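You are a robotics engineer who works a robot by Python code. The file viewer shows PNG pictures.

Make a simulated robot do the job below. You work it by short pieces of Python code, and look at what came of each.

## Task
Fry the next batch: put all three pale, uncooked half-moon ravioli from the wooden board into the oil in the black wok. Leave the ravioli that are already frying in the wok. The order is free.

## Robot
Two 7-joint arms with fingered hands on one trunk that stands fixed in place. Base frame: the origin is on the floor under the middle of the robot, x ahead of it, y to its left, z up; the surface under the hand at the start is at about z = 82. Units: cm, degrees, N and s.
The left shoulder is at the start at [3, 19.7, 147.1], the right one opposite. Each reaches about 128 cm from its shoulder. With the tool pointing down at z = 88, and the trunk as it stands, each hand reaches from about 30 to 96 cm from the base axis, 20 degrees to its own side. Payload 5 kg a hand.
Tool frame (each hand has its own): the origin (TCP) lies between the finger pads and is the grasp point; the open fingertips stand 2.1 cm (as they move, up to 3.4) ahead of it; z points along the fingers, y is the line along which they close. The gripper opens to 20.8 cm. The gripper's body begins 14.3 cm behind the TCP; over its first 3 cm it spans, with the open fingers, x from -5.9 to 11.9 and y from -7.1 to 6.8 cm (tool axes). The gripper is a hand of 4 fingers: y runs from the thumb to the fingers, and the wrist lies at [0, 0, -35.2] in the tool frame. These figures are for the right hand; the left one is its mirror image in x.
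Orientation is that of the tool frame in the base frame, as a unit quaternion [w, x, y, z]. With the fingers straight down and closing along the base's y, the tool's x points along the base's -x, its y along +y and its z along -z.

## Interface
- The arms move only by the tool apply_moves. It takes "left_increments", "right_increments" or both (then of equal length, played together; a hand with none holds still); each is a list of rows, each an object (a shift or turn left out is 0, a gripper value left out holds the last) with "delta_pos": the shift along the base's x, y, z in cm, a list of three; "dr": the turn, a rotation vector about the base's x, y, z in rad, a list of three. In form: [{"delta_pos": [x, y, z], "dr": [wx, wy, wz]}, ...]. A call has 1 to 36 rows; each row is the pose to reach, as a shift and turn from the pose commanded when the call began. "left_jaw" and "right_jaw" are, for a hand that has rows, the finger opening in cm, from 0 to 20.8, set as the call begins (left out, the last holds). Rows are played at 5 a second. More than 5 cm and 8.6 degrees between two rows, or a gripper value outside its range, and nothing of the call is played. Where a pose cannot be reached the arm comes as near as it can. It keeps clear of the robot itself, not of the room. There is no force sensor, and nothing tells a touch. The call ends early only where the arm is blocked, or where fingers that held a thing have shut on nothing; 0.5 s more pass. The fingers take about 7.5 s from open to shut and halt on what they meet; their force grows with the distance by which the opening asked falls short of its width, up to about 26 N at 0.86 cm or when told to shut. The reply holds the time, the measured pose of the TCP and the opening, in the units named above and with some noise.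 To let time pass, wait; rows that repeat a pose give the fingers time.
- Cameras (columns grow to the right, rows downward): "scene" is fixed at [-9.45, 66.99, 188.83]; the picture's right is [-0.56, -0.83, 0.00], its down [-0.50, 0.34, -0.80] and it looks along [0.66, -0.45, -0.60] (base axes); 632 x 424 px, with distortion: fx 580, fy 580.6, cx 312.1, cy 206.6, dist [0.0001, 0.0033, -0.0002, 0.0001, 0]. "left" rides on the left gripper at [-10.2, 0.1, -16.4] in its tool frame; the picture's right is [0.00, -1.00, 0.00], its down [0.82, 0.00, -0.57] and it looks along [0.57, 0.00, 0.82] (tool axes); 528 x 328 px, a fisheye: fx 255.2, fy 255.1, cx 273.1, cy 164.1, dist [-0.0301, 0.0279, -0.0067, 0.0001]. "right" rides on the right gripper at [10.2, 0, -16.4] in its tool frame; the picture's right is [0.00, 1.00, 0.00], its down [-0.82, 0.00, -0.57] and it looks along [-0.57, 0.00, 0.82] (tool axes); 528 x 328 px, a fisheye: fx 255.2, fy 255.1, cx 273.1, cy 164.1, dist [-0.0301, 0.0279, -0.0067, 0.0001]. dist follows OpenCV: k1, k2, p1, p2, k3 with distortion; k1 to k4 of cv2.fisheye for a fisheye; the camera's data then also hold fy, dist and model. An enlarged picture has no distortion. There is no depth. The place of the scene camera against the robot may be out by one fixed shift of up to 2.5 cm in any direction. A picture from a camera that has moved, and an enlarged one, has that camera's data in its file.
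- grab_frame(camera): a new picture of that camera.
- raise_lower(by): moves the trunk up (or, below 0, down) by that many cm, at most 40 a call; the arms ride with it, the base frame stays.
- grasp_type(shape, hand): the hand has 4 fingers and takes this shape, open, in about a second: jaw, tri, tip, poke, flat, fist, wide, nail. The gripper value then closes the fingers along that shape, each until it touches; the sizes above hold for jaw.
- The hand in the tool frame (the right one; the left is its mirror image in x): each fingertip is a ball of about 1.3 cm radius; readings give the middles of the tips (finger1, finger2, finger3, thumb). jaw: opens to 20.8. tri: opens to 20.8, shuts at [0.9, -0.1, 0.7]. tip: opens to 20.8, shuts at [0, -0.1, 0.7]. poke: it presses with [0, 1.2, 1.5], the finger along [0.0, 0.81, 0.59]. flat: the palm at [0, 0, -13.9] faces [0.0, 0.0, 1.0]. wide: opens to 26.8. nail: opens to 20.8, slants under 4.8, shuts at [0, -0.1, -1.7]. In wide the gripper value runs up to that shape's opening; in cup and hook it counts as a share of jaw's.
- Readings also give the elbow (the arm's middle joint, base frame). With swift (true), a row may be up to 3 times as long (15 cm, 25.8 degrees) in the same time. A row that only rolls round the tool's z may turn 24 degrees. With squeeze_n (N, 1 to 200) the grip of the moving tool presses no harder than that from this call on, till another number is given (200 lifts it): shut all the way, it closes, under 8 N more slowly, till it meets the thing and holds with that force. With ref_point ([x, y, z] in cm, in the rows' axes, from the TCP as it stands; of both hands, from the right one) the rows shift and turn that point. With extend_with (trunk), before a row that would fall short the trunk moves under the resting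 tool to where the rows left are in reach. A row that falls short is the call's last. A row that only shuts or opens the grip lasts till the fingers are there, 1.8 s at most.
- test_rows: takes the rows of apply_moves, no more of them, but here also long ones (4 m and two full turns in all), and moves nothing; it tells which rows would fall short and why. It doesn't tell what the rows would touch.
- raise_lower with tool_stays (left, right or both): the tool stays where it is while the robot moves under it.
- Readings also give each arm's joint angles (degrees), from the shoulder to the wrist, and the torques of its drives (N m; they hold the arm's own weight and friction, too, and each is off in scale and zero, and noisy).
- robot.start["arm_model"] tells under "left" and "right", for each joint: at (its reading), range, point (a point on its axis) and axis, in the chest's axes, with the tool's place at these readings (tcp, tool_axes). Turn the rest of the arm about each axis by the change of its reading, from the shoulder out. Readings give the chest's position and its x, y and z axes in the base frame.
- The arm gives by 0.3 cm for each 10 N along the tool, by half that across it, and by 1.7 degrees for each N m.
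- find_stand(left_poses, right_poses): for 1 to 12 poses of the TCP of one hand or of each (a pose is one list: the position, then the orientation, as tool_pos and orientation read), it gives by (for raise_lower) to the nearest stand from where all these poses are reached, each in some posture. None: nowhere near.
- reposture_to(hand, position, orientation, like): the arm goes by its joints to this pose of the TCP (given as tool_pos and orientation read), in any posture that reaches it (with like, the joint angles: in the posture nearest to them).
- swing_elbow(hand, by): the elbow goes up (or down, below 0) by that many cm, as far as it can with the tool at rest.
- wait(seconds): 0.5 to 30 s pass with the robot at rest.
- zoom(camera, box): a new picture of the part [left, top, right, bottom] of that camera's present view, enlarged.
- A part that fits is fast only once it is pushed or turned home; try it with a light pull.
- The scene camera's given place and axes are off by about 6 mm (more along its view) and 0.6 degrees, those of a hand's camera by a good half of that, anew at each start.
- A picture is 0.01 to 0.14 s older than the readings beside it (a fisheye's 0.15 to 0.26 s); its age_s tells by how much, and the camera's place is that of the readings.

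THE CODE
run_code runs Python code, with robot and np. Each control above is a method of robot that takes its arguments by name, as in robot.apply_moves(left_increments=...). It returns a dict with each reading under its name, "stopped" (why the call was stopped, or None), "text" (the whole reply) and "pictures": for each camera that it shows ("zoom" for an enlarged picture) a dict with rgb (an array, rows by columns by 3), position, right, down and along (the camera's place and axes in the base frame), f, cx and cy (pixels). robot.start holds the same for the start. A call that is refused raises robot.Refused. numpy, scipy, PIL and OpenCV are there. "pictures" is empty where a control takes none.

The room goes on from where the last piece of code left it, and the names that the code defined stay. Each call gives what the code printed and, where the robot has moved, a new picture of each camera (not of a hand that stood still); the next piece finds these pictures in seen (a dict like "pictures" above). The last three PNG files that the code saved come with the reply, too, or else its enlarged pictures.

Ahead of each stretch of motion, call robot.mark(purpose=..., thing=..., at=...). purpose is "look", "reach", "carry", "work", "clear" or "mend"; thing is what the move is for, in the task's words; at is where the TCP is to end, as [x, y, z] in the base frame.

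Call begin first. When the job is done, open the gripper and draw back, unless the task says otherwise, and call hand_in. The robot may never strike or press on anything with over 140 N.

Request:
begin()

```text
The code runs in /workdir/runs/start0.
t: 0.0
left_tool_pos: [65.71, 42.63, 133.44]
left_orientation: [-0.001, 0.0, 1.0, 0.001]
left_grip_width: 20.79
left_shape: jaw
left_fingertips: [[-3.66, 11.76, 0.83], [0.01, 11.71, 0.85], [3.73, 11.72, 0.81], [-0.04, -12.0, 0.61]]
left_joint angles: [5.9, 21.8, -8.8, 92.8, -18.4, 61.8, 84.2]
left_joint torques: [-17.53, -39.56, 7.79, -17.74, 0.11, -0.04, 0.19]
left_elbow: [24.47, 37.2, 186.37]
right_tool_pos: [64.37, -10.8, 128.4]
right_orientation: [0.0, 0.0, 1.0, -0.001]
right_grip_width: 20.81
right_shape: jaw
right_fingertips: [[3.75, 11.55, 0.92], [-0.03, 11.61, 0.95], [-3.66, 11.52, 0.89], [0.0, -11.86, 0.61]]
right_joint angles: [16.7, 34.9, 39.9, 103.7, -45.9, 64.7, -44.5]
right_joint torques: [-12.84, -40.04, 18.87, -14.39, -0.28, 0.54, 0.4]
right_elbow: [32.42, -37.85, 180.16]
trunk travel left (down, up): [-32.3, 16.7]
chest position: [0.56, 0.04, 146.84]
chest axes: [[1.0, -0.0002, -0.0039], [0.0002, 1.0, -0.0008], [0.0039, 0.0008, 1.0]]
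at 0 s; pictures: scene, right, left
```

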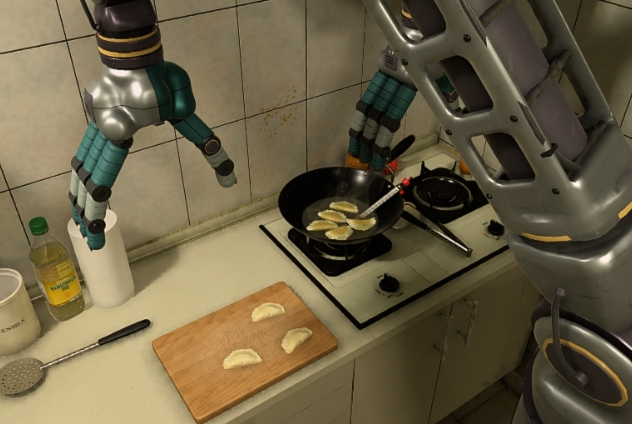

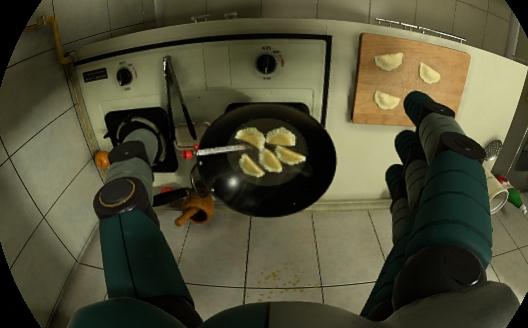

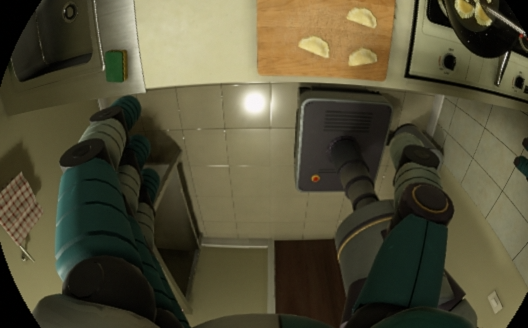

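```python
from PIL import Image
S=robot.start
print(S.keys())
for k,p in S['pictures'].items():
    print(k,{a:(b if a!='rgb' else b.shape) for a,b in p.items()})
print(S['arm_model'])
z1=robot.zoom(camera='scene',box=[190,270,350,390])
z2=robot.zoom(camera='scene',box=[265,140,445,280])
z3=robot.zoom(camera='right',box=[345,20,475,130])
for i,z in enumerate([z1,z2,z3]):
    p=z['pictures']['zoom']; print({a:(b if a!='rgb' else b.shape) for a,b in p.items()})
    Image.fromarray(p['rgb']).save(f'z{i}.png')
```

```text
dict_keys(['stopped', 'text', 't', 'left_tool_pos', 'left_orientation', 'left_grip_width', 'left_shape', 'left_fingertips', 'left_joint angles', 'left_joint torques', 'left_elbow', 'right_tool_pos', 'right_orientation', 'right_grip_width', 'right_shape', 'right_fingertips', 'right_joint angles', 'right_joint torques', 'right_elbow', 'trunk travel left (down, up)', 'chest position', 'chest axes', 'pictures', 'arm_model'])
scene {'position': array([ -9.45,  66.99, 188.83]), 'right': array([-0.5593, -0.829 ,  0.    ]), 'down': array([-0.5006,  0.3377, -0.7971]), 'along': array([ 0.6608, -0.4458, -0.6038]), 'f': 580.0, 'cx': 312.1, 'cy': 206.6, 'fy': 580.6, 'dist': array([ 0.0001,  0.0033, -0.0002,  0.0001,  0.    ]), 'model': 'radial', 'age_s': 0.075, 'rgb': (424, 632, 3)}
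right {'position': array([ 54.09, -10.72, 144.69]), 'right': array([ 0.0054,  1.    , -0.0025]), 'down': array([ 0.8209, -0.003 ,  0.571 ]), 'along': array([ 0.5709, -0.0052, -0.8209]), 'f': 255.2, 'cx': 273.1, 'cy': 164.1, 'fy': 255.1, 'dist': array([-0.0301,  0.0279, -0.0067,  0.0001]), 'model': 'fisheye', 'age_s': 0.184, 'rgb': (328, 528, 3)}
left {'position': array([ 76.09,  42.6 , 149.83]), 'right': array([ 4.4e-03, -1.0e+00,  4.0e-04]), 'down': array([-0.8193, -0.0033,  0.5733]), 'along': array([-0.5733, -0.0029, -0.8193]), 'f': 255.2, 'cx': 273.1, 'cy': 164.1, 'fy': 255.1, 'dist': array([-0.0301,  0.0279, -0.0067,  0.0001]), 'model': 'fisheye', 'age_s': 0.202, 'rgb': (328, 528, 3)}
{'left': {'at': [5.95, 21.81, -8.79, 92.75, -18.39, 61.78, 84.19], 'range': [[-129.0, 129.0], [-84.0, 118.0], [-147.0, 147.0], [2.0, 147.0], [-164.0, 164.0], [-115.0, 115.0], [-172.0, 172.0]], 'point': [[2.49, 13.48, -16.53], [2.43, 19.57, 0.2], [7.68, 24.65, 12.55], [23.81, 36.96, 39.54], [38.01, 39.77, 36.56], [64.43, 42.45, 22.54], [64.48, 42.46, 15.54]], 'axis': [[-0.0037, 0.3422, 0.9396], [-0.1023, 0.9346, -0.3407], [-0.3661, -0.3538, -0.8607], [-0.2424, 0.9292, -0.2789], [-0.8799, -0.0894, 0.4668], [-0.1011, 0.9949, 0.0], [-0.0068, -0.0007, 1.0]], 'slides': [False, False, False, False, False, False, False], 'tcp': [64.67, 42.48, -12.67], 'tool_axes': [[-1.0, 0.0002, -0.0068], [0.0002, 1.0, 0.0007], [0.0068, 0.0007, -1.0]]}, 'right': {'at': [16.69, 34.89, 39.89, 103.66, -45.9, 64.74, -44.47], 'range': [[-129.0, 129.0], [-84.0, 118.0], [-147.0, 147.0], [2.0, 147.0], [-164.0, 164.0], [-115.0, 115.0], [-172.0, 172.0]], 'point': [[2.49, -13.69, -16.55], [2.43, -19.8, 0.17], [10.25, -26.06, 10.44], [31.9, -38.26, 33.3], [43.98, -30.4, 30.08], [63.12, -11.03, 17.41], [63.17, -11.02, 10.41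]], 'axis': [[0.0037, 0.3436, -0.9391], [0.2858, 0.8996, 0.3303], [0.5451, -0.4361, 0.716], [-0.2862, 0.706, 0.6478], [0.6371, 0.6452, -0.4217], [-0.7131, 0.701, -0.0047], [0.0072, 0.0007, -1.0]], 'slides': [False, False, False, False, False, False, False], 'tcp': [63.37, -11.01, -17.8], 'tool_axes': [[-1.0, 0.0008, -0.0072], [0.0008, 1.0, 0.0007], [0.0072, 0.0007, -1.0]]}}
{'position': array([ -9.45,  66.99, 188.83]), 'right': array([-0.5593, -0.829 ,  0.    ]), 'down': array([-0.5006,  0.3377, -0.7971]), 'along': array([ 0.6608, -0.4458, -0.6038]), 'f': 2039.2, 'cx': 463.8, 'cy': -222.9, 'age_s': 0.075, 'rgb': (421, 632, 3)}
{'position': array([ -9.45,  66.99, 188.83]), 'right': array([-0.5593, -0.829 ,  0.    ]), 'down': array([-0.5006,  0.3377, -0.7971]), 'along': array([ 0.6608, -0.4458, -0.6038]), 'f': 1747.0, 'cx': 186.6, 'cy': 200.3, 'age_s': 0.075, 'rgb': (421, 632, 3)}
{'position': array([ 54.09, -10.72, 144.69]), 'right': array([ 0.0054,  1.    , -0.0025]), 'down': array([ 0.8209, -0.003 ,  0.571 ]), 'along': array([ 0.5709, -0.0052, -0.8209]), 'f': 571.5, 'cx': -167.2, 'cy': 551.6, 'age_s': 0.184, 'rgb': (528, 528, 3)}
at 0 s; pictures: z0.png, z1.png, z2.png
```

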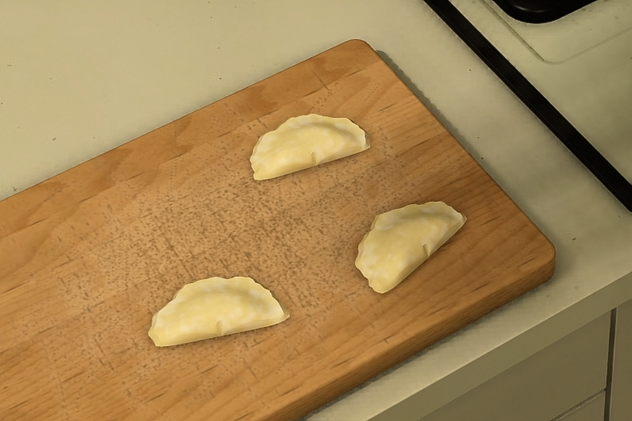

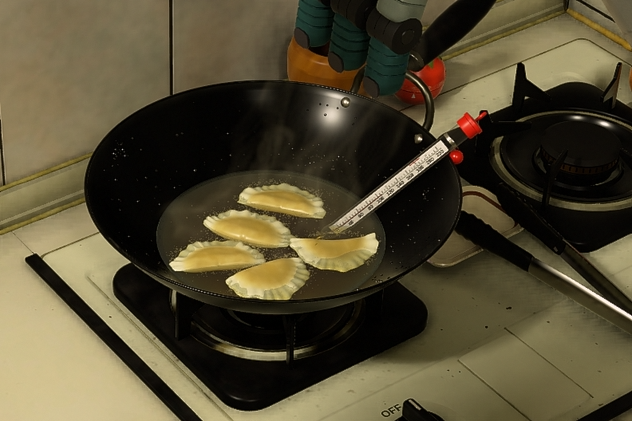

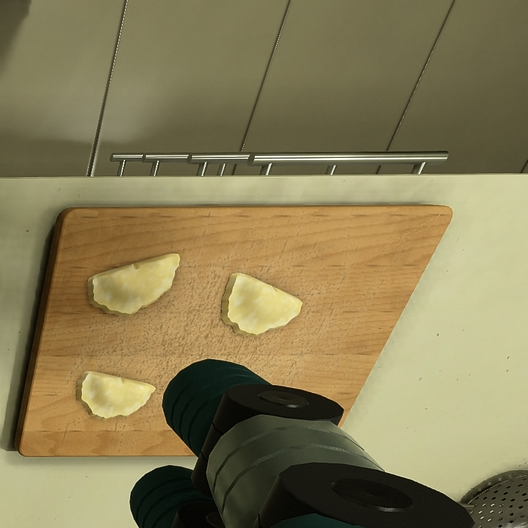

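```python
Z={'sb':z1['pictures']['zoom'],'sw':z2['pictures']['zoom'],'rb':z3['pictures']['zoom']}
z4=robot.zoom(camera='left',box=[280,0,400,85])
z5=robot.zoom(camera='right',box=[180,85,350,230])
z6=robot.zoom(camera='left',box=[410,0,528,85])
for k,z in zip(['lb','rw','lw'],[z4,z5,z6]):
    p=z['pictures']['zoom']; Z[k]=p; print({a:(b if a!='rgb' else b.shape) for a,b in p.items()})
    Image.fromarray(p['rgb']).save(f'{k}.png')
```

```text
{'position': array([ 76.09,  42.6 , 149.83]), 'right': array([ 4.4e-03, -1.0e+00,  4.0e-04]), 'down': array([-0.8193, -0.0033,  0.5733]), 'along': array([-0.5733, -0.0029, -0.8193]), 'f': 839.5, 'cx': -23.5, 'cy': 755.5, 'age_s': 0.202, 'rgb': (528, 528, 3)}
{'position': array([ 54.09, -10.72, 144.69]), 'right': array([ 0.0054,  1.    , -0.0025]), 'down': array([ 0.8209, -0.003 ,  0.571 ]), 'along': array([ 0.5709, -0.0052, -0.8209]), 'f': 732.1, 'cx': 291.2, 'cy': 285.5, 'age_s': 0.184, 'rgb': (528, 528, 3)}
{'position': array([ 76.09,  42.6 , 149.83]), 'right': array([ 4.4e-03, -1.0e+00,  4.0e-04]), 'down': array([-0.8193, -0.0033,  0.5733]), 'along': array([-0.5733, -0.0029, -0.8193]), 'f': 296.0, 'cx': -107.0, 'cy': 634.6, 'age_s': 0.202, 'rgb': (528, 528, 3)}
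at 0 s; pictures: lb.png, rw.png, lw.png
```

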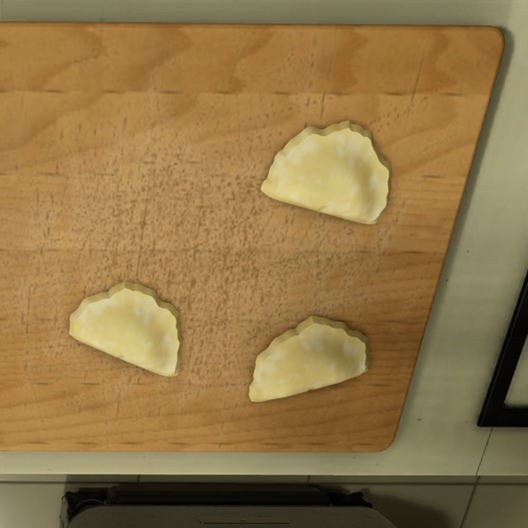

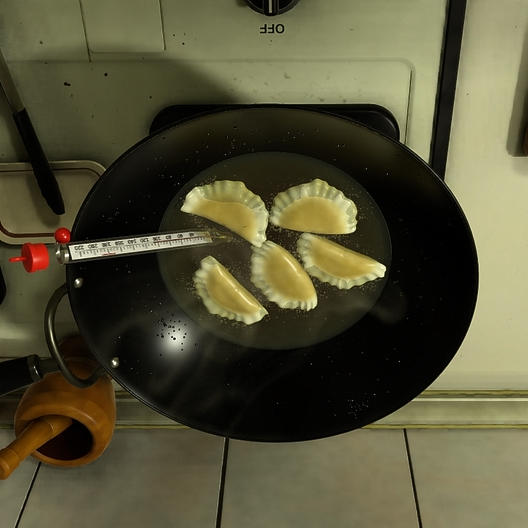

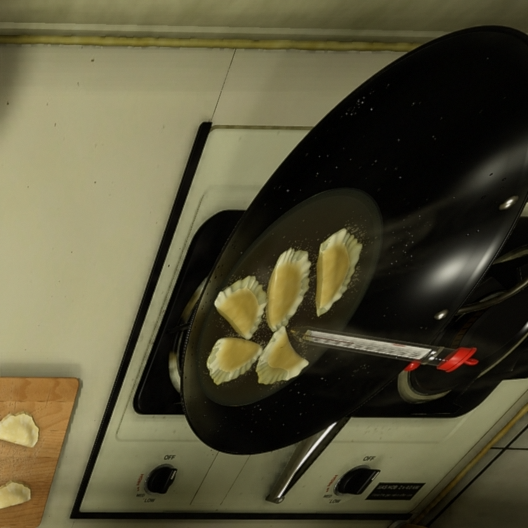

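```python
import cv2
def ray(p,u,v):
    m=p.get('model')
    if m=='fisheye':
        K=np.array([[p['f'],0,p['cx']],[0,p['fy'],p['cy']],[0,0,1]])
        x,y=cv2.fisheye.undistortPoints(np.array([[[u,v]]],float),K,np.array(p['dist']))[0,0]
    else:
        x=(u-p['cx'])/p['f']; y=(v-p['cy'])/p.get('fy',p['f'])
    d=p['right']*x+p['down']*y+p['along']
    return np.array(p['position'],float),d/np.linalg.norm(d)
def tri(obs):
    A=np.zeros((3,3));b=np.zeros(3);rs=[]
    for p,u,v in obs:
        o,d=ray(p,u,v);M=np.eye(3)-np.outer(d,d);A+=M;b+=M@o;rs.append((o,M))
    X=np.linalg.solve(A,b)
    return X.round(2),[round(float(np.linalg.norm(M@(X-o))),2) for o,M in rs]
def onz(p,u,v,z):
    o,d=ray(p,u,v);return (o+d*(z-o[2])/d[2]).round(2)
def proj(p,X):
    X=np.atleast_2d(np.array(X,float))-p['position']
    c=np.stack([X@p['right'],X@p['down'],X@p['along']],1)
    if p.get('model')=='fisheye':
        r=np.hypot(c[:,0],c[:,1]);th=np.arctan2(r,c[:,2]);k=p['dist']
        td=th*(1+k[0]*th**2+k[1]*th**4+k[2]*th**6+k[3]*th**8)
        return np.stack([p['cx']+p['f']*td*c[:,0]/r,p['cy']+p['fy']*td*c[:,1]/r],1)
    return np.stack([p['cx']+p['f']*c[:,0]/c[:,2],p['cy']+p.get('fy',p['f'])*c[:,1]/c[:,2]],1)
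pts={'A+':[(254,180),(261,188),(156,387)],'A-':[(369,147),(376,223),(84,372)],
'B+':[(382,293),(252,401),(179,254)],'B-':[(466,218),(367,370),(89,279)],
'C+':[(157,346),(70,334),(303,303)],'C-':[(289,316),(175,376),(233,273)],
'bfar':[(360,39),(503,28),(20,455)],'bnear':[(555,251),(392,449),(62,208)]}
for k,v in pts.items():
    o=[(Z[c],*q) for c,q in zip(['sb','lb','rb'],v)]
    print(k,tri(o),tri(o[1:]))
w={'redball':[(456,157),(411,367),(63,236)],'redcap':[(469,125),(456,359),(35,258)],'rivet1':[(345,102),(509,203),(115,363)],'rivet2':[(418,139),(441,314),(78,283)],
'tipfar':[(325,213),(319,315),(209,257)],'tipl':[(170,264),(215,304),(386,269)],'tipr':[(377,240),(308,363),(181,209)]}
for k,v in w.items():
    o=[(Z[c],*q) for c,q in zip(['sw','lw','rw'],v)]
    print(k,tri(o),tri(o[1:]))
```

```text
A+ (array([75.56, 24.89, 83.27]), [1.62, 1.08, 0.68]) (array([75.04, 23.99, 83.61]), [0.07, 0.07])
A- (array([73.78, 16.74, 83.28]), [1.66, 1.07, 0.75]) (array([73.27, 15.87, 83.58]), [0.07, 0.07])
B+ (array([62.5 , 22.9 , 83.55]), [1.56, 0.96, 0.74]) (array([62.05, 22.06, 83.75]), [0.03, 0.03])
B- (array([64.67, 14.9 , 83.52]), [1.59, 0.93, 0.81]) (array([64.2 , 14.07, 83.68]), [0.03, 0.03])
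C+ (array([66.91, 36.78, 83.4 ]), [1.52, 1.05, 0.59]) (array([66.48, 35.87, 83.75]), [0.03, 0.03])
C- (array([64.2 , 28.79, 83.47]), [1.56, 0.95, 0.75]) (array([63.73, 27.97, 83.57]), [0.05, 0.05])
bfar (array([83.64, 11.63, 82.89]), [1.48, 0.98, 0.63]) (array([83.13, 10.88, 83.26]), [0.01, 0.01])
bnear (array([59.  , 11.28, 83.23]), [1.91, 0.87, 1.2]) (array([58.35, 10.33, 82.96]), [0.05, 0.05])
redball (array([ 83.66, -27.61,  95.72]), [1.7, 0.64, 1.19]) (array([ 83.36, -28.78,  95.45]), [0.18, 0.18])
redcap (array([ 84.03, -29.09,  98.44]), [1.65, 0.57, 1.18]) (array([ 83.76, -30.31,  98.09]), [0.12, 0.12])
rivet1 (array([ 97.58, -25.85,  94.67]), [1.81, 0.82, 1.11]) (array([ 97.21, -26.88,  94.64]), [0.1, 0.1])
rivet2 (array([ 88.9 , -27.64,  94.64]), [1.73, 0.69, 1.16]) (array([ 88.6 , -28.77,  94.42]), [0.12, 0.12])
tipfar (array([ 90.  , -17.59,  89.12]), [1.52, 0.68, 0.96]) (array([ 89.63, -18.45,  88.89]), [0.09, 0.09])
tipl (array([91.18, -1.47, 89.46]), [1.97, 1.11, 1.05]) (array([90.54, -2.45, 89.49]), [0.13, 0.13])
tipr (array([ 84.85, -19.69,  89.03]), [1.65, 0.9, 0.86]) (array([ 84.44, -20.45,  89.4 ]), [0.07, 0.07])
at 0 s; pictures: none, as the robot has not moved
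```

```python
from scipy.optimize import least_squares
from scipy.spatial.transform import Rotation as Rot
obs=[]
for k,v in pts.items():
    if k=='bnear':continue
    obs.append((Z['sb'],v[0],tri([(Z['lb'],*v[1]),(Z['rb'],*v[2])])[0]))
for k,v in w.items():
    obs.append((Z['sw'],v[0],tri([(Z['lw'],*v[1]),(Z['rw'],*v[2])])[0]))
def fixs(p,x):
    q=dict(p);R=Rot.from_rotvec(x[3:]).as_matrix()
    q['position']=p['position']+x[:3]
    for a in['right','down','along']:q[a]=R@p[a]
    return q
def res(x):
    r=[]
    for p,uv,X in obs:
        o,d=ray(fixs(p,x),*uv); r+=list((np.eye(3)-np.outer(d,d))@(X-o)/0.15)
    return np.r_[r,x[:3]/1.5,x[3:]/0.01]
f=least_squares(res,np.zeros(6));SX=f.x;print(SX,np.abs(f.fun[:-6]).max()*.15)
sw=fixs(Z['sw'],SX); sb=fixs(Z['sb'],SX)
def fitcirc(data,x0):
    def r(x):
        return [np.hypot(*(onzf(p,u,v,x[2])[:2]-x[:2]))-x[3] for p,l in data for u,v in l]
    f=least_squares(r,x0);return f.x.round(2),f.fun.round(2)
def onzf(p,u,v,z):
    o,d=ray(p,u,v);return (o+d*(z-o[2])/d[2])
print('rim',fitcirc([(Z['rw'],[(479,280),(280,441),(275,107),(430,170),(130,155),(430,388),(150,408)]),(sw,[(84,190),(270,80),(462,195),(280,304),(130,118),(400,276)]),(Z['lw'],[(183,390),(235,455),(490,26),(300,140),(228,240)])],[90,-11,96,18]))
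print('oil',fitcirc([(Z['rw'],[(392,250),(275,152),(275,350),(159,255)]),(sw,[(156,235),(270,170),(386,238)]),(Z['lw'],[(345,188),(382,230),(230,405),(265,235)])],[90,-11,89,10]))
for k,v in pts.items():
    print(k,tri([(sb,*v[0]),(Z['lb'],*v[1]),(Z['rb'],*v[2])]))
for n,uv in {'f1':(225,210),'f2':(313,208),'f3':(340,262),'f4':(283,277),'f5':(228,292),'thermo':(215,237),'th2':(235,240)}.items(): print(n,onz(Z['rw'],*uv,89.3))
zs=[robot.zoom(camera='scene',box=b)['pictures']['zoom'] for b in ([235,290,325,360],[205,335,280,385])]
zs.append(robot.zoom(camera='left',box=[335,0,390,75])['pictures']['zoom'])
for i,p in enumerate(zs): Image.fromarray(p['rgb']).save(f'z{i}.png')
```

```text
[-7.89985845e-01 -1.03478097e+00 -4.36808627e-01 -8.26526739e-03
  2.36761420e-04 -5.49963601e-03] 0.45332446488872874
rim (array([ 89.83, -12.48,  95.37,  16.84]), array([ 0.04, -0.04, -0.13, -0.18, -0.2 ,  0.34,  0.23,  0.1 , -0.09,
        0.14,  0.22, -0.38, -0.03, -0.26,  0.25, -0.03,  0.1 , -0.08]))
oil (array([ 89.64, -12.47,  89.37,  10.41]), array([ 0.02, -0.05,  0.22,  0.02,  0.18, -0.2 ,  0.16,  0.1 , -0.11,
       -0.06, -0.28]))
A+ (array([75.05, 24.01, 83.58]), [0.03, 0.08, 0.06])
A- (array([73.28, 15.9 , 83.53]), [0.06, 0.08, 0.07])
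B+ (array([62.05, 22.06, 83.75]), [0.01, 0.03, 0.03])
B- (array([64.2 , 14.07, 83.69]), [0.01, 0.03, 0.03])
C+ (array([66.47, 35.87, 83.72]), [0.03, 0.02, 0.05])
C- (array([63.76, 27.93, 83.71]), [0.07, 0.1, 0.06])
bfar (array([83.08, 10.8 , 83.2 ]), [0.18, 0.09, 0.11])
bnear (array([58.54, 10.47, 83.32]), [0.37, 0.04, 0.35])
f1 [ 84.68 -16.72  89.3 ]
f2 [84.52 -9.16 89.3 ]
f3 [90.05 -6.66 89.3 ]
f4 [ 91.66 -11.82  89.3 ]
f5 [ 93.32 -16.94  89.3 ]
thermo [ 87.38 -17.76  89.3 ]
th2 [ 87.7  -16.01  89.3 ]
at 0 s; pictures: z0.png, z1.png, z2.png
```

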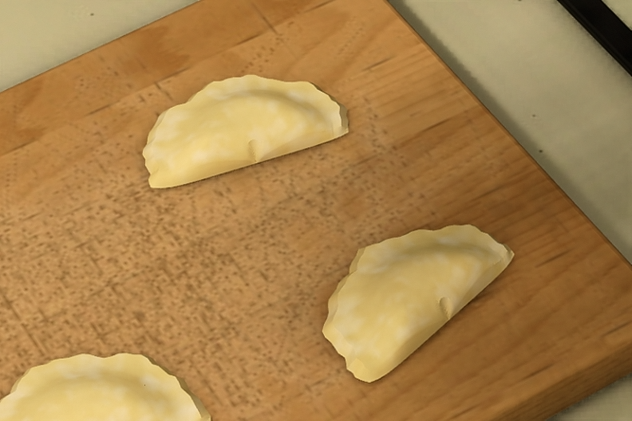

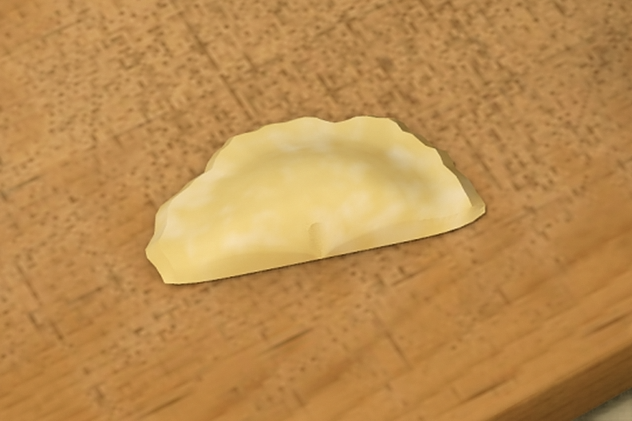

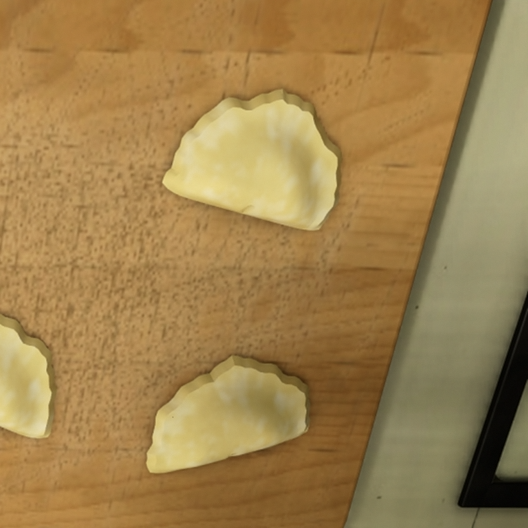

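```python
def topview(p,x0,x1,y0,y1,z,s=20,grid=5):
    xs=np.arange(x1,x0,-1/s);ys=np.arange(y1,y0,-1/s)
    X,Y=np.meshgrid(xs,ys,indexing='ij')
    uv=proj(p,np.stack([X.ravel(),Y.ravel(),np.full(X.size,z)],1)).astype(np.float32).reshape(*X.shape,2)
    im=cv2.remap(p['rgb'],uv[...,0],uv[...,1],cv2.INTER_CUBIC)
    ov=im.copy()
    for x in np.arange(np.ceil(x0/grid)*grid,x1,grid):
        r=int(round((x1-x)*s));cv2.line(ov,(0,r),(im.shape[1],r),(0,255,255),1);cv2.putText(im,f'{x:g}',(0,r-2),0,.4,(255,255,255));cv2.putText(ov,f'{x:g}',(0,r-2),0,.4,(255,255,255))
    for y in np.arange(np.ceil(y0/grid)*grid,y1,grid):
        c=int(round((y1-y)*s));cv2.line(ov,(c,0),(c,im.shape[0]),(0,255,255),1);cv2.putText(im,f'{y:g}',(c+2,12),0,.4,(255,255,255));cv2.putText(ov,f'{y:g}',(c+2,12),0,.4,(255,255,255))
    return cv2.addWeighted(im,.65,ov,.35,0)
Image.fromarray(np.hstack([topview(Z['lb'],57,85,9,41,84.0),topview(sb,57,85,9,41,84.0)])).save('t1.png')
Image.fromarray(topview(Z['rw'],72,108,-30,6,89.4)).save('t2.png')
Image.fromarray(topview(Z['rb'],57,85,9,41,84.0)).save('t3.png')
s0=fixs(zs[0],SX)
print('A notch top',tri([(s0,250,141),(zs[2],251,206)]))
print('A notch bottom',tri([(s0,256,163),(zs[2],240,213)]))
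print('A apex top',tri([(s0,248,75),(zs[2],281,99)]))
print('A+ ',tri([(s0,152,187),(zs[2],165,186)]))
print('A- ',tri([(s0,348,132),(zs[2],320,230)]))
print('B apex top',tri([(s0,363,249),(zs[2],234,365)]))
for z in (83.3,83.5,83.7): print(z,'A apex bottom',onz(zs[2],283,89,z),'B',onz(zs[2],234,355,z))
```

```text
A notch top (array([74.16, 19.89, 84.6 ]), [0.03, 0.03])
A notch bottom (array([73.84, 19.92, 83.58]), [0.04, 0.04])
A apex top (array([78.21, 18.33, 83.37]), [0.68, 0.68])
A+  (array([74.93, 23.94, 83.75]), [0.06, 0.06])
A-  (array([73.17, 15.95, 83.63]), [0.03, 0.03])
B apex top (array([67.31, 18.94, 84.13]), [0.03, 0.03])
83.3 A apex bottom [78.66 19.02 83.3 ] B [67.66 18.72 83.3 ]
83.5 A apex bottom [78.65 19.09 83.5 ] B [67.69 18.79 83.5 ]
83.7 A apex bottom [78.64 19.17 83.7 ] B [67.71 18.86 83.7 ]
at 0 s; pictures: t1.png, t2.png, t3.png
```

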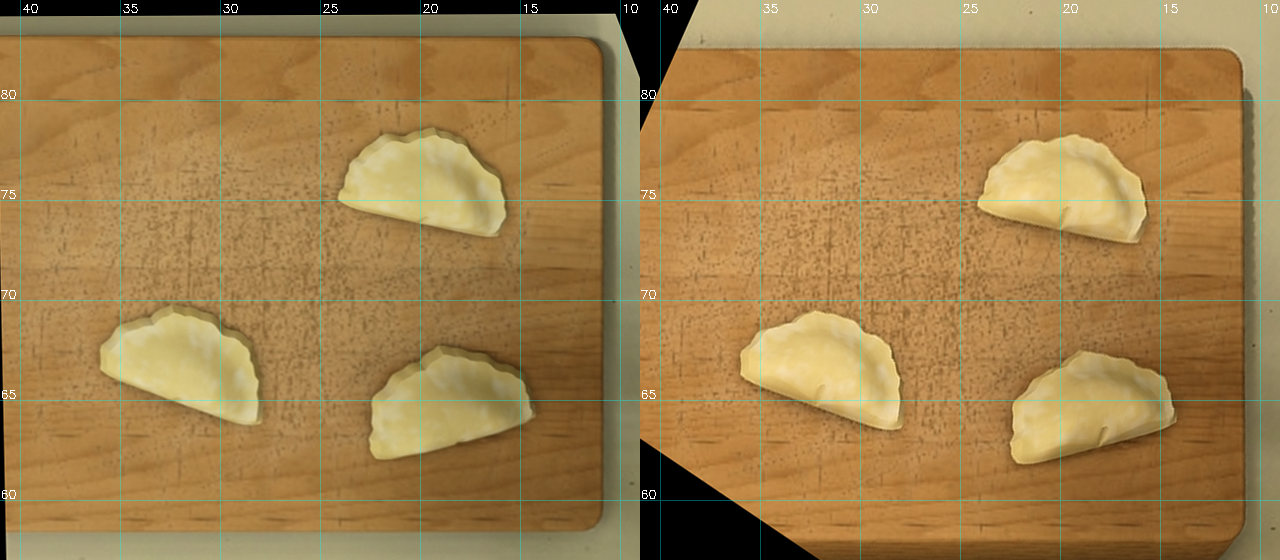

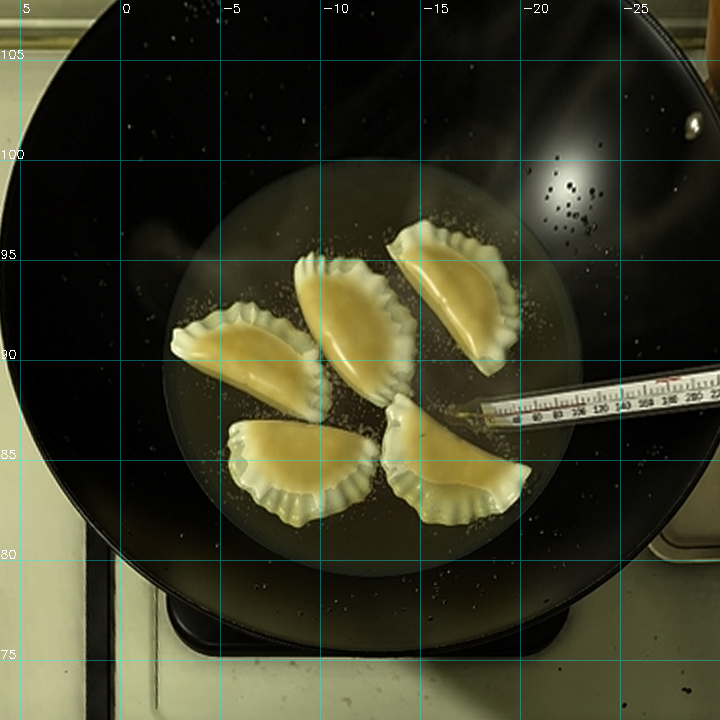

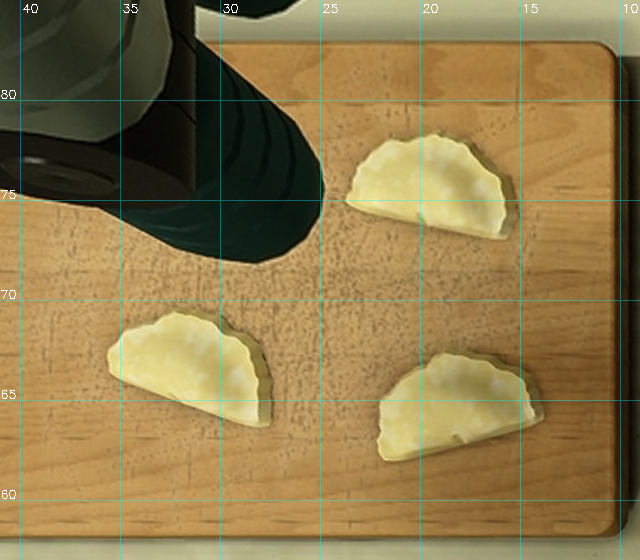

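```python
a=robot.zoom(camera='scene',box=[60,120,260,260])['pictures']['zoom']
b=robot.zoom(camera='scene',box=[190,130,270,195])['pictures']['zoom']
c=robot.zoom(camera='right',box=[365,45,445,115])['pictures']['zoom']
for i,p in enumerate([a,b,c]): Image.fromarray(p['rgb']).save(f'z{i}.png')
print('wall foot',onz(Z['rw'],450,392,81.5),onz(Z['rw'],450,428,83),onz(Z['lw'],100,45,81.5))
print('mortar',onz(Z['rw'],65,430,90))
P=S['pictures'];sc=fixs(P['scene'],SX)
print('towel',onz(sc,113,296,81.5),'bottle',onz(sc,66,310,81.5),'skimmer',onz(sc,148,323,82.5),onz(sc,22,377,82.5))
```

```text
wall foot [113.27   7.36  81.5 ] [117.65   7.62  83.  ] [113.09  18.36  81.5 ]
mortar [110.62 -35.05  90.  ]
towel [103.89  48.36  81.5 ] bottle [105.68  59.57  81.5 ] skimmer [89.42 44.6  82.5 ] [90.01 73.11 82.5 ]
at 0 s; pictures: z0.png, z1.png, z2.png
```

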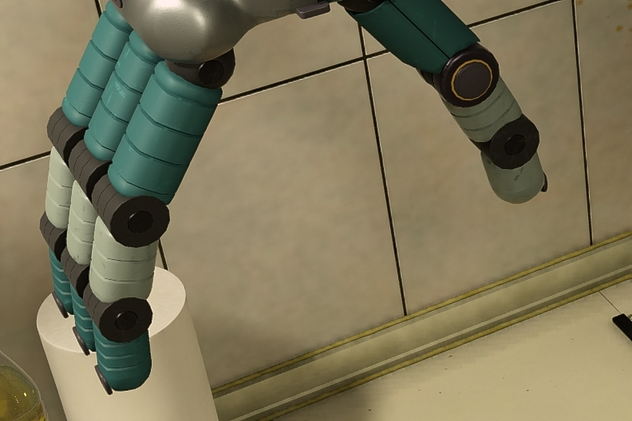

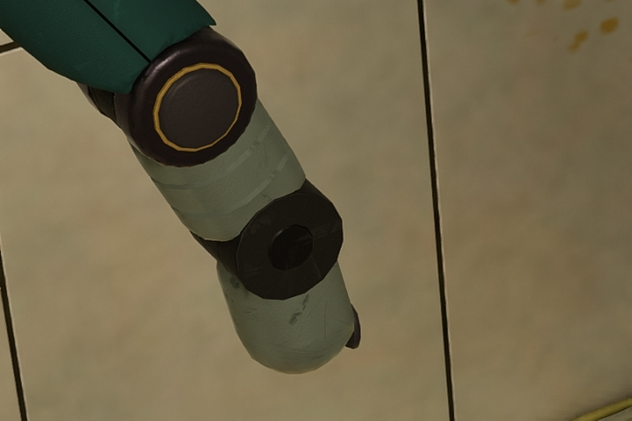

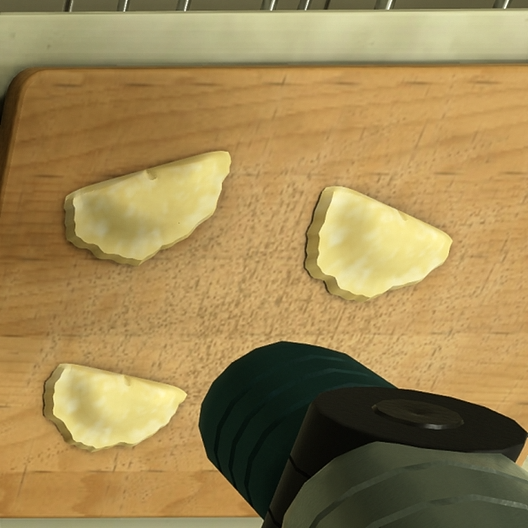

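```python
print('C rim',onz(c,306,267,83.5),[ (z,onz(c,319,262,z)) for z in (84.1,84.3,84.5,84.7)])
a=robot.zoom(camera='scene',box=[298,188,384,248])['pictures']['zoom']
Image.fromarray(a['rgb']).save('z0.png')
polys=[[(171,340),(178,329),(205,322),(215,308),(250,302),(290,322),(322,355),(331,390),(326,420),(310,422),(240,388),(178,356)],
[(296,258),(315,252),(365,262),(400,295),(416,335),(412,385),(385,408),(350,385),(315,345),(298,305)],
[(387,246),(405,226),(425,220),(480,238),(512,270),(520,325),(500,370),(485,375),(440,315)],
[(230,425),(270,421),(370,433),(378,455),(365,495),(330,520),(295,527),(255,505),(229,470)],
[(397,393),(440,425),(490,458),(530,467),(522,500),(480,524),(425,523),(395,495),(381,455),(386,415)]]
polys=[np.array([(108-v/20,6-u/20) for u,v in p]) for p in polys]
s=10
def pix(P): return np.round(np.stack([(6-P[:,1])*s,(108-P[:,0])*s],1)).astype(np.int32)
occ=np.zeros((360,360),np.uint8)
for p in polys: cv2.fillPoly(occ,[pix(p)],1)
WC=np.array([89.7,-12.5])
t=np.linspace(-np.pi/2,np.pi/2,21)
shape=np.vstack([np.stack([-1.85+4.1*np.cos(t),4.2*np.sin(t)],1),[[-2.25,4.1],[-2.25,-4.1]]])
g=np.array([(u,v) for u in np.arange(-2.1,2.3,.3) for v in np.arange(-4.05,4.2,.3) if u<-1.85 or ((u+1.85)/4.1)**2+(v/4.2)**2<1])
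def place(G,x,y,a):
    c_,s_=np.cos(np.radians(a)),np.sin(np.radians(a));return G@np.array([[c_,s_],[-s_,c_]])+[x,y]
def cost(x,y,a,occ):
    P=place(g,x,y,a);q=pix(P);r=np.linalg.norm(P-WC,axis=1)
    return occ[q[:,1],q[:,0]].mean(),np.maximum(r-10.0,0).mean()
im=topview(Z['rw'],72,108,-30,6,89.4);o=occ.copy()
for n in range(4):
    best=min(((sum(cost(x,y,a,o)),x,y,a) for x in np.arange(80,100,.5) for y in np.arange(-22,-2,.5) if 6<np.hypot(x-WC[0],y-WC[1])<9.6 for a in range(-180,180,10)))
    print(best,cost(*best[1:],o),np.hypot(best[1]-WC[0],best[2]-WC[1]))
    cv2.fillPoly(o,[pix(place(shape,*best[1:]))],1);cv2.polylines(im,[pix(place(shape,*best[1:]))*2],True,(255,0,0),2)
Image.fromarray(im).save('t2.png')
```

```text
C rim [67.91 28.43 83.5 ] [(84.1, array([67.52, 28.67, 84.1 ])), (84.3, array([67.47, 28.54, 84.3 ])), (84.5, array([67.43, 28.41, 84.5 ])), (84.7, array([67.38, 28.28, 84.7 ]))]
(np.float64(0.028521933709843544), np.float64(97.5), np.float64(-9.5), 10) (np.float64(0.005952380952380952), np.float64(0.022569552757462592)) 8.357032966310468
(np.float64(0.049157883649564894), np.float64(88.5), np.float64(-20.5), -130) (np.float64(0.023809523809523808), np.float64(0.025348359840041086)) 8.089499366462674
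(np.float64(0.23225808510745055), np.float64(81.5), np.float64(-12.5), 0) (np.float64(0.1488095238095238), np.float64(0.08344856129792673)) 8.200000000000003
(np.float64(0.3078019766840003), np.float64(86.5), np.float64(-5.0), -70) (np.float64(0.23214285714285715), np.float64(0.07565911954114313)) 8.154140052758477
at 0 s; pictures: z0.png, t2.png
```

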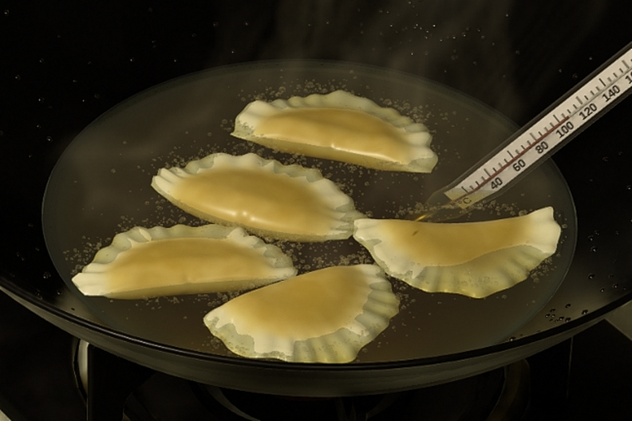

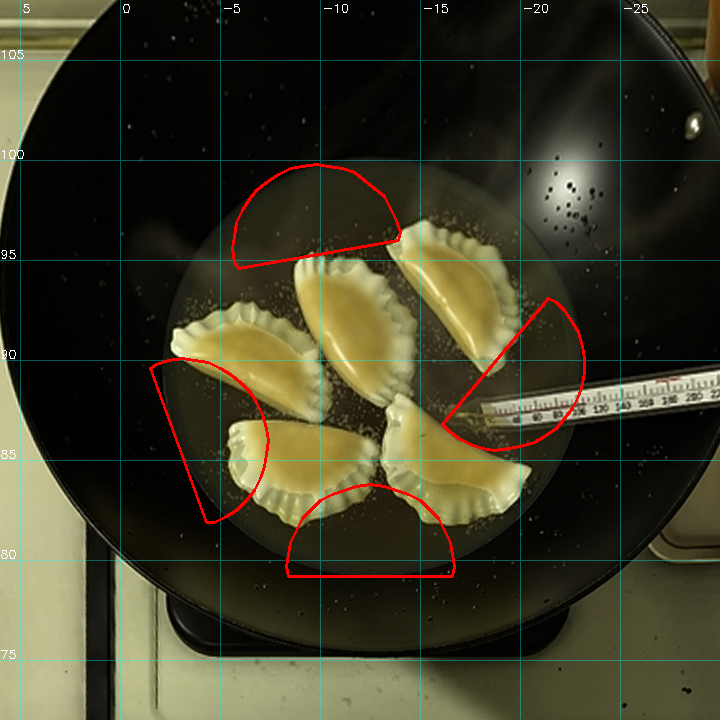

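```python
from scipy.spatial.transform import Slerp
from scipy.interpolate import BSpline
def q2R(q): return Rot.from_quat([q[1],q[2],q[3],q[0]])
def R2q(R): x,y,z,w_=R.as_quat(); return [float(w_),float(x),float(y),float(z)]
R0=q2R([0,0,1,0])
def ori(n,tilt=0,az=0):
    # tool y along azimuth n; fingers lean by tilt toward azimuth az
    a=np.radians(az)
    return Rot.from_rotvec(np.radians(tilt)*np.array([np.sin(a),-np.cos(a),0]))*Rot.from_euler('z',n-90,degrees=True)*R0
cmd={'right':(np.array(S['right_tool_pos']),q2R(S['right_orientation'])),'left':(np.array(S['left_tool_pos']),q2R(S['left_orientation']))}
def path(p0,Ra,ctrl,Rb,n,rspan=(0,1)):
    C=np.vstack([p0]+[np.array(c,float) for c in ctrl]);k=min(3,len(C)-1)
    kn=np.r_[[0]*k,np.linspace(0,1,len(C)-k+1),[1]*k]
    Q=BSpline(kn,C,k)(np.linspace(0,1,400));L=np.r_[0,np.cumsum(np.linalg.norm(np.diff(Q,axis=0),axis=1)+1e-9)]
    t=np.arange(1,n+1)/n;s=(1-np.cos(np.pi*t))/2
    Pp=np.stack([np.interp(s*L[-1],L,Q[:,i]) for i in range(3)],1)
    rv=(Rb*Ra.inv()).as_rotvec();sr=np.clip((s-rspan[0])/(rspan[1]-rspan[0]),0,1)
    return [{'delta_pos':(p-p0).tolist(),'dr':(rv*u).tolist()} for p,u in zip(Pp,sr)]
def show(r):
    print('t',r['t'],'stopped',r['stopped'])
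    for k in['right_tool_pos','right_orientation','right_grip_width','right_fingertips','right_joint angles','right_joint torques','right_elbow','chest position']:print(k,r[k])
    print('tips base',(np.array(r['right_tool_pos'])+q2R(r['right_orientation']).apply(r['right_fingertips'])).round(2).tolist())
def go(ctrl,Rb,n,rspan=(0,1),extra=0,**kw):
    p0,Ra=cmd['right'];Rb=Ra if Rb is None else Rb
    rows=path(p0,Ra,ctrl,Rb,n,rspan);rows+=[rows[-1]]*extra
    r=robot.apply_moves(right_increments=rows,**kw)
    cmd['right']=(np.array(ctrl[-1],float),Rb)
    if r['stopped']: print(r['text'])
    show(r);return r
G={'A':(np.array([76.15,19.5]),-12.5),'B':(np.array([65.1,18.6]),15),'C':(np.array([67.05,31.25]),-19)}
p0,Ra=cmd['right']
seq=[([65.1,18.6,94],ori(15)),([65.1,18.6,86.5],ori(15)),([75,5,104],ori(15,8,15)),([96.5,-9.5,94],ori(15,18,15)),([80,5,104],ori(0)),([76.15,19.5,86.5],ori(-12.5)),([81.5,-12.5,104],ori(0)),([81.5,-12.5,94],ori(0,10,180)),([67,31,100],ori(-19)),([67,31.2,86.5],ori(-19)),([86.5,-5,94],ori(-70))]
r=robot.test_rows(right_increments=[{'delta_pos':(np.array(p)-p0).tolist(),'dr':(R*Ra.inv()).as_rotvec().tolist()} for p,R in seq]);print(r['text'])
r=robot.test_rows(left_increments=[{'delta_pos':[-4,20,0]}]);print(r['text'])
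```

```text
right hand would fall short: row 9, 10, 11 (row 9: the arm would meet the other arm; short by 5.5 cm and 2.0 degrees; another posture of the arm reaches the last pose; with extend_with the robot looks for a place from which the rows are in reach)
right fingertips at the last pose, as now bent (base frame): [[93.8, -14.7, 93.3], [90.3, -16.0, 93.3], [86.8, -17.3, 93.3], [82.3, 6.1, 93.6]]
every row is in reach
left fingertips at the last pose, as now bent (base frame): [[65.3, 74.3, 132.9], [61.6, 74.3, 132.9], [57.9, 74.3, 132.9], [61.6, 50.6, 133.1]]
at 0 s; pictures: scene
```

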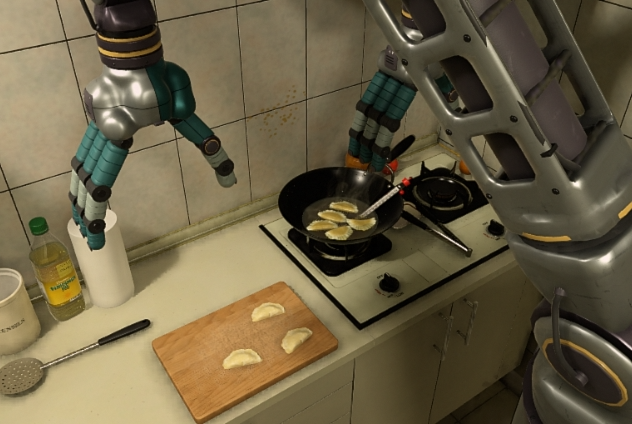

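```python
robot.mark(purpose='reach',thing='first uncooked raviolo on the wooden board',at=[65.1,18.6,86.5])
r=robot.grasp_type(shape='tip',hand='right');show(r)
N=26
lrows=path(*cmd['left'],[cmd['left'][0]+[-4,20,0]],cmd['left'][1],14);lrows+=[lrows[-1]]*(N-14)
r=go([[64.8,10,116],[65.1,18.6,102],[65.1,18.6,92]],ori(15),N,rspan=(0,.9),right_jaw=6.5,left_increments=lrows)
```

```text
t 0.9 stopped None
right_tool_pos [64.41, -10.8, 128.37]
right_orientation [-0.001, 0.0, 1.0, 0.0]
right_grip_width 20.81
right_fingertips [[3.74, 16.25, -1.81], [-0.03, 11.61, 0.95], [-3.66, 16.16, -1.78], [-0.03, -12.03, 0.57]]
right_joint angles [16.7, 35.0, 39.9, 103.6, -45.9, 64.8, -44.5]
right_joint torques [-13.36, -40.4, 18.7, -14.08, -0.23, 0.42, 0.43]
right_elbow [32.42, -37.85, 180.16]
chest position [0.57, 0.03, 146.84]
tips base [[60.67, 5.45, 130.19], [64.44, 0.81, 127.42], [68.07, 5.36, 130.14], [64.44, -22.83, 127.8]]
t 7.3 stopped None
right_tool_pos [64.89, 18.5, 92.28]
right_orientation [0.001, 0.61, 0.793, -0.001]
right_grip_width 6.57
right_fingertips [[3.71, 16.41, -1.93], [-0.02, 4.5, 0.83], [-3.69, 16.39, -2.06], [0.02, -4.83, 0.6]]
right_joint angles [-16.8, 75.7, 12.3, 83.0, -50.7, 41.2, 50.2]
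right_joint torques [-15.09, -51.79, 14.95, -11.06, -0.5, 0.54, 0.44]
right_elbow [48.15, -8.31, 159.25]
chest position [0.56, 0.34, 146.75]
tips base [[79.8, 26.3, 94.19], [69.24, 19.63, 91.45], [81.68, 19.14, 94.34], [60.22, 17.28, 91.68]]
at 7 s; pictures: scene, right, left
```

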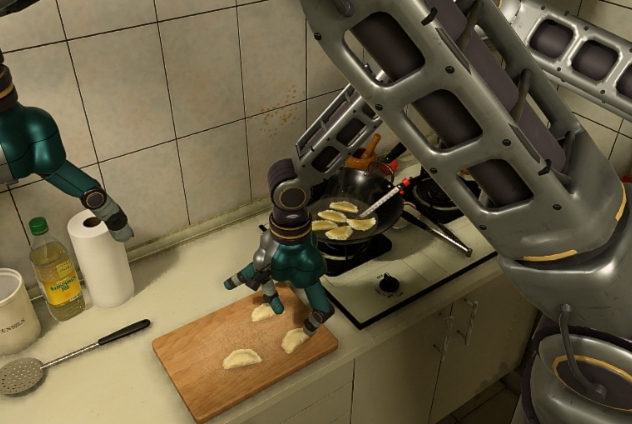

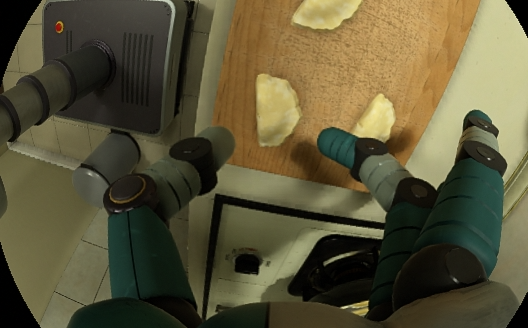

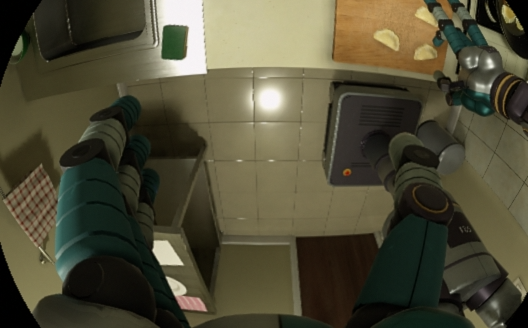

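```python
h1=robot.zoom(camera='right',box=[228,60,328,160])['pictures']['zoom']
Image.fromarray(h1['rgb']).save('z0.png')
f1=robot.grab_frame(camera='right');print(f1['text']);f1=f1['pictures']['right']
Image.fromarray(np.hstack([topview(f1,57,85,9,41,83.6),topview(Z['lb'],57,85,9,41,83.6)])).save('t1.png')
wz=robot.zoom(camera='right',box=[190,190,400,310])['pictures']['zoom']
print('wall pts',tri([(sc,305,98),(P['right'],245,288)]),tri([(sc,245,119),(P['right'],320,286)]),tri([(sc,180,142),(P['right'],320,286)]),tri([(sc,245,119),(P['right'],245,288)]))
q=robot.zoom(camera='scene',box=[200,240,360,370])['pictures']['zoom'];Image.fromarray(q['rgb']).save('z1.png')
tips=np.array(r['right_tool_pos'])+q2R(r['right_orientation']).apply(r['right_fingertips'])
print(proj(f1,tips).round(1),proj(fixs(q,SX),tips).round(1))
```

```text
taken
wall pts (array([116.31, -18.62, 113.03]), [0.13, 0.13]) (array([115.85,   1.36, 112.67]), [0.1, 0.1]) (array([149.65,   8.39,  93.21]), [1.89, 1.89]) (array([166.62, -24.64,  84.63]), [2.3, 2.3])
[[478.7 127.8]
 [330.6 146.8]
 [449.3 198.8]
 [212.4 148.4]] [[157.5 133.2]
 [316.5 212.2]
 [231.9  78.6]
 [417.  277.4]]
at 7 s; pictures: z0.png, t1.png, z1.png
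```

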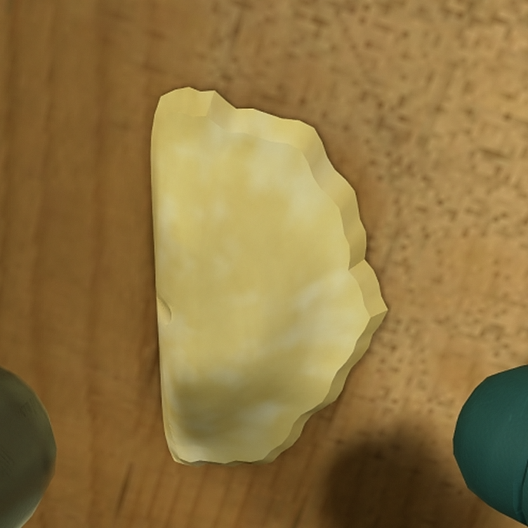

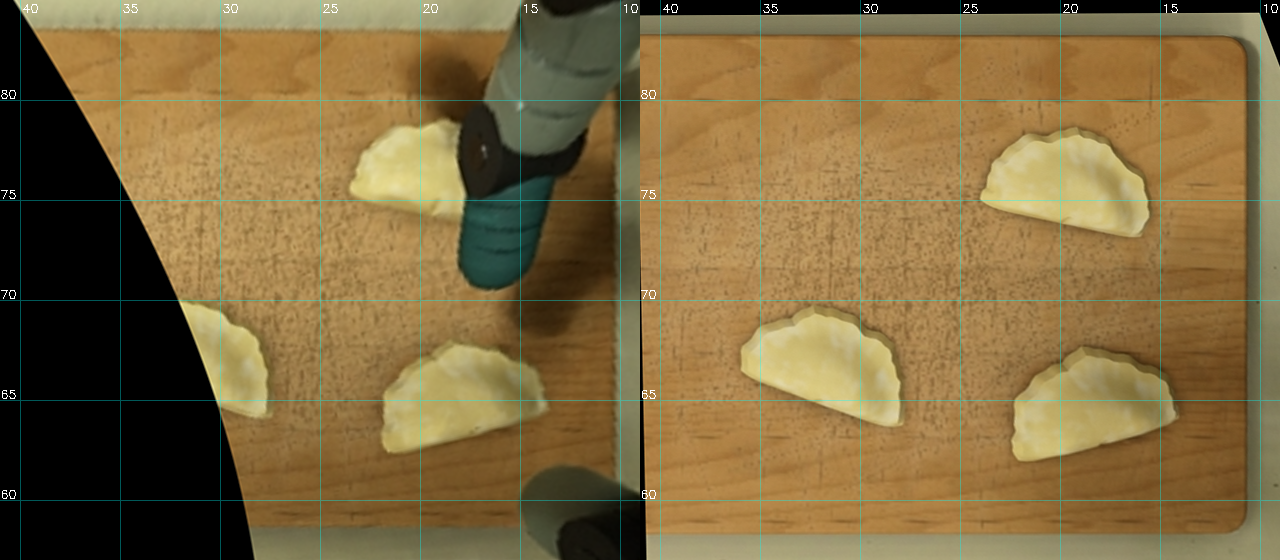

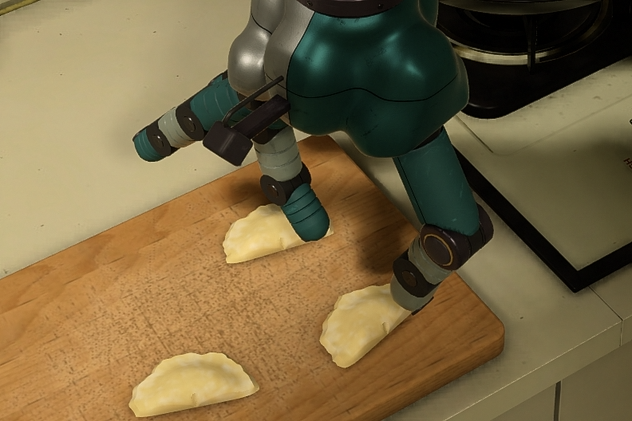

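```python
h2=robot.zoom(camera='right',box=[185,65,365,215])['pictures']['zoom']
q2=robot.zoom(camera='scene',box=[255,285,345,360])['pictures']['zoom']
l2=robot.zoom(camera='left',box=[400,0,470,100])['pictures']['zoom']
def drawballs(p,tips,rads,sc_=2):
    im=cv2.resize(p['rgb'],None,fx=sc_,fy=sc_,interpolation=cv2.INTER_CUBIC)
    for T,rr in zip(tips,rads):
        d=T-p['position'];d/=np.linalg.norm(d);e1=np.cross(d,[0,1,0]);e1/=np.linalg.norm(e1);e2=np.cross(d,e1)
        for a in np.linspace(0,2*np.pi,40):
            u,v=(proj(p,T+rr*(np.cos(a)*e1+np.sin(a)*e2))[0]+.5)*sc_-.5;cv2.circle(im,(int(round(u)),int(round(v))),1,(255,0,0),-1)
    return im
for i,p in enumerate([h2,fixs(q2,SX),l2]):
    print(p['position'],p['f'])
    Image.fromarray(drawballs(p,tips[[1,3]],[1.3,1.45])).save(f'z{i}.png')
print(np.array(r['right_tool_pos'])+q2R(r['right_orientation']).apply([10.2,0,-16.4]),r['pictures'].keys(),seen['right']['position'])
```

```text
[ 62.25  28.39 108.47] 673.4
[-10.23998584  65.95521903 188.39319137] 3261.4
[ 71.82  62.64 150.03] 709.8
[ 62.26765165  28.40467066 108.65134046] dict_keys([]) [ 62.25  28.39 108.47]
at 7 s; pictures: z0.png, z1.png, z2.png
```

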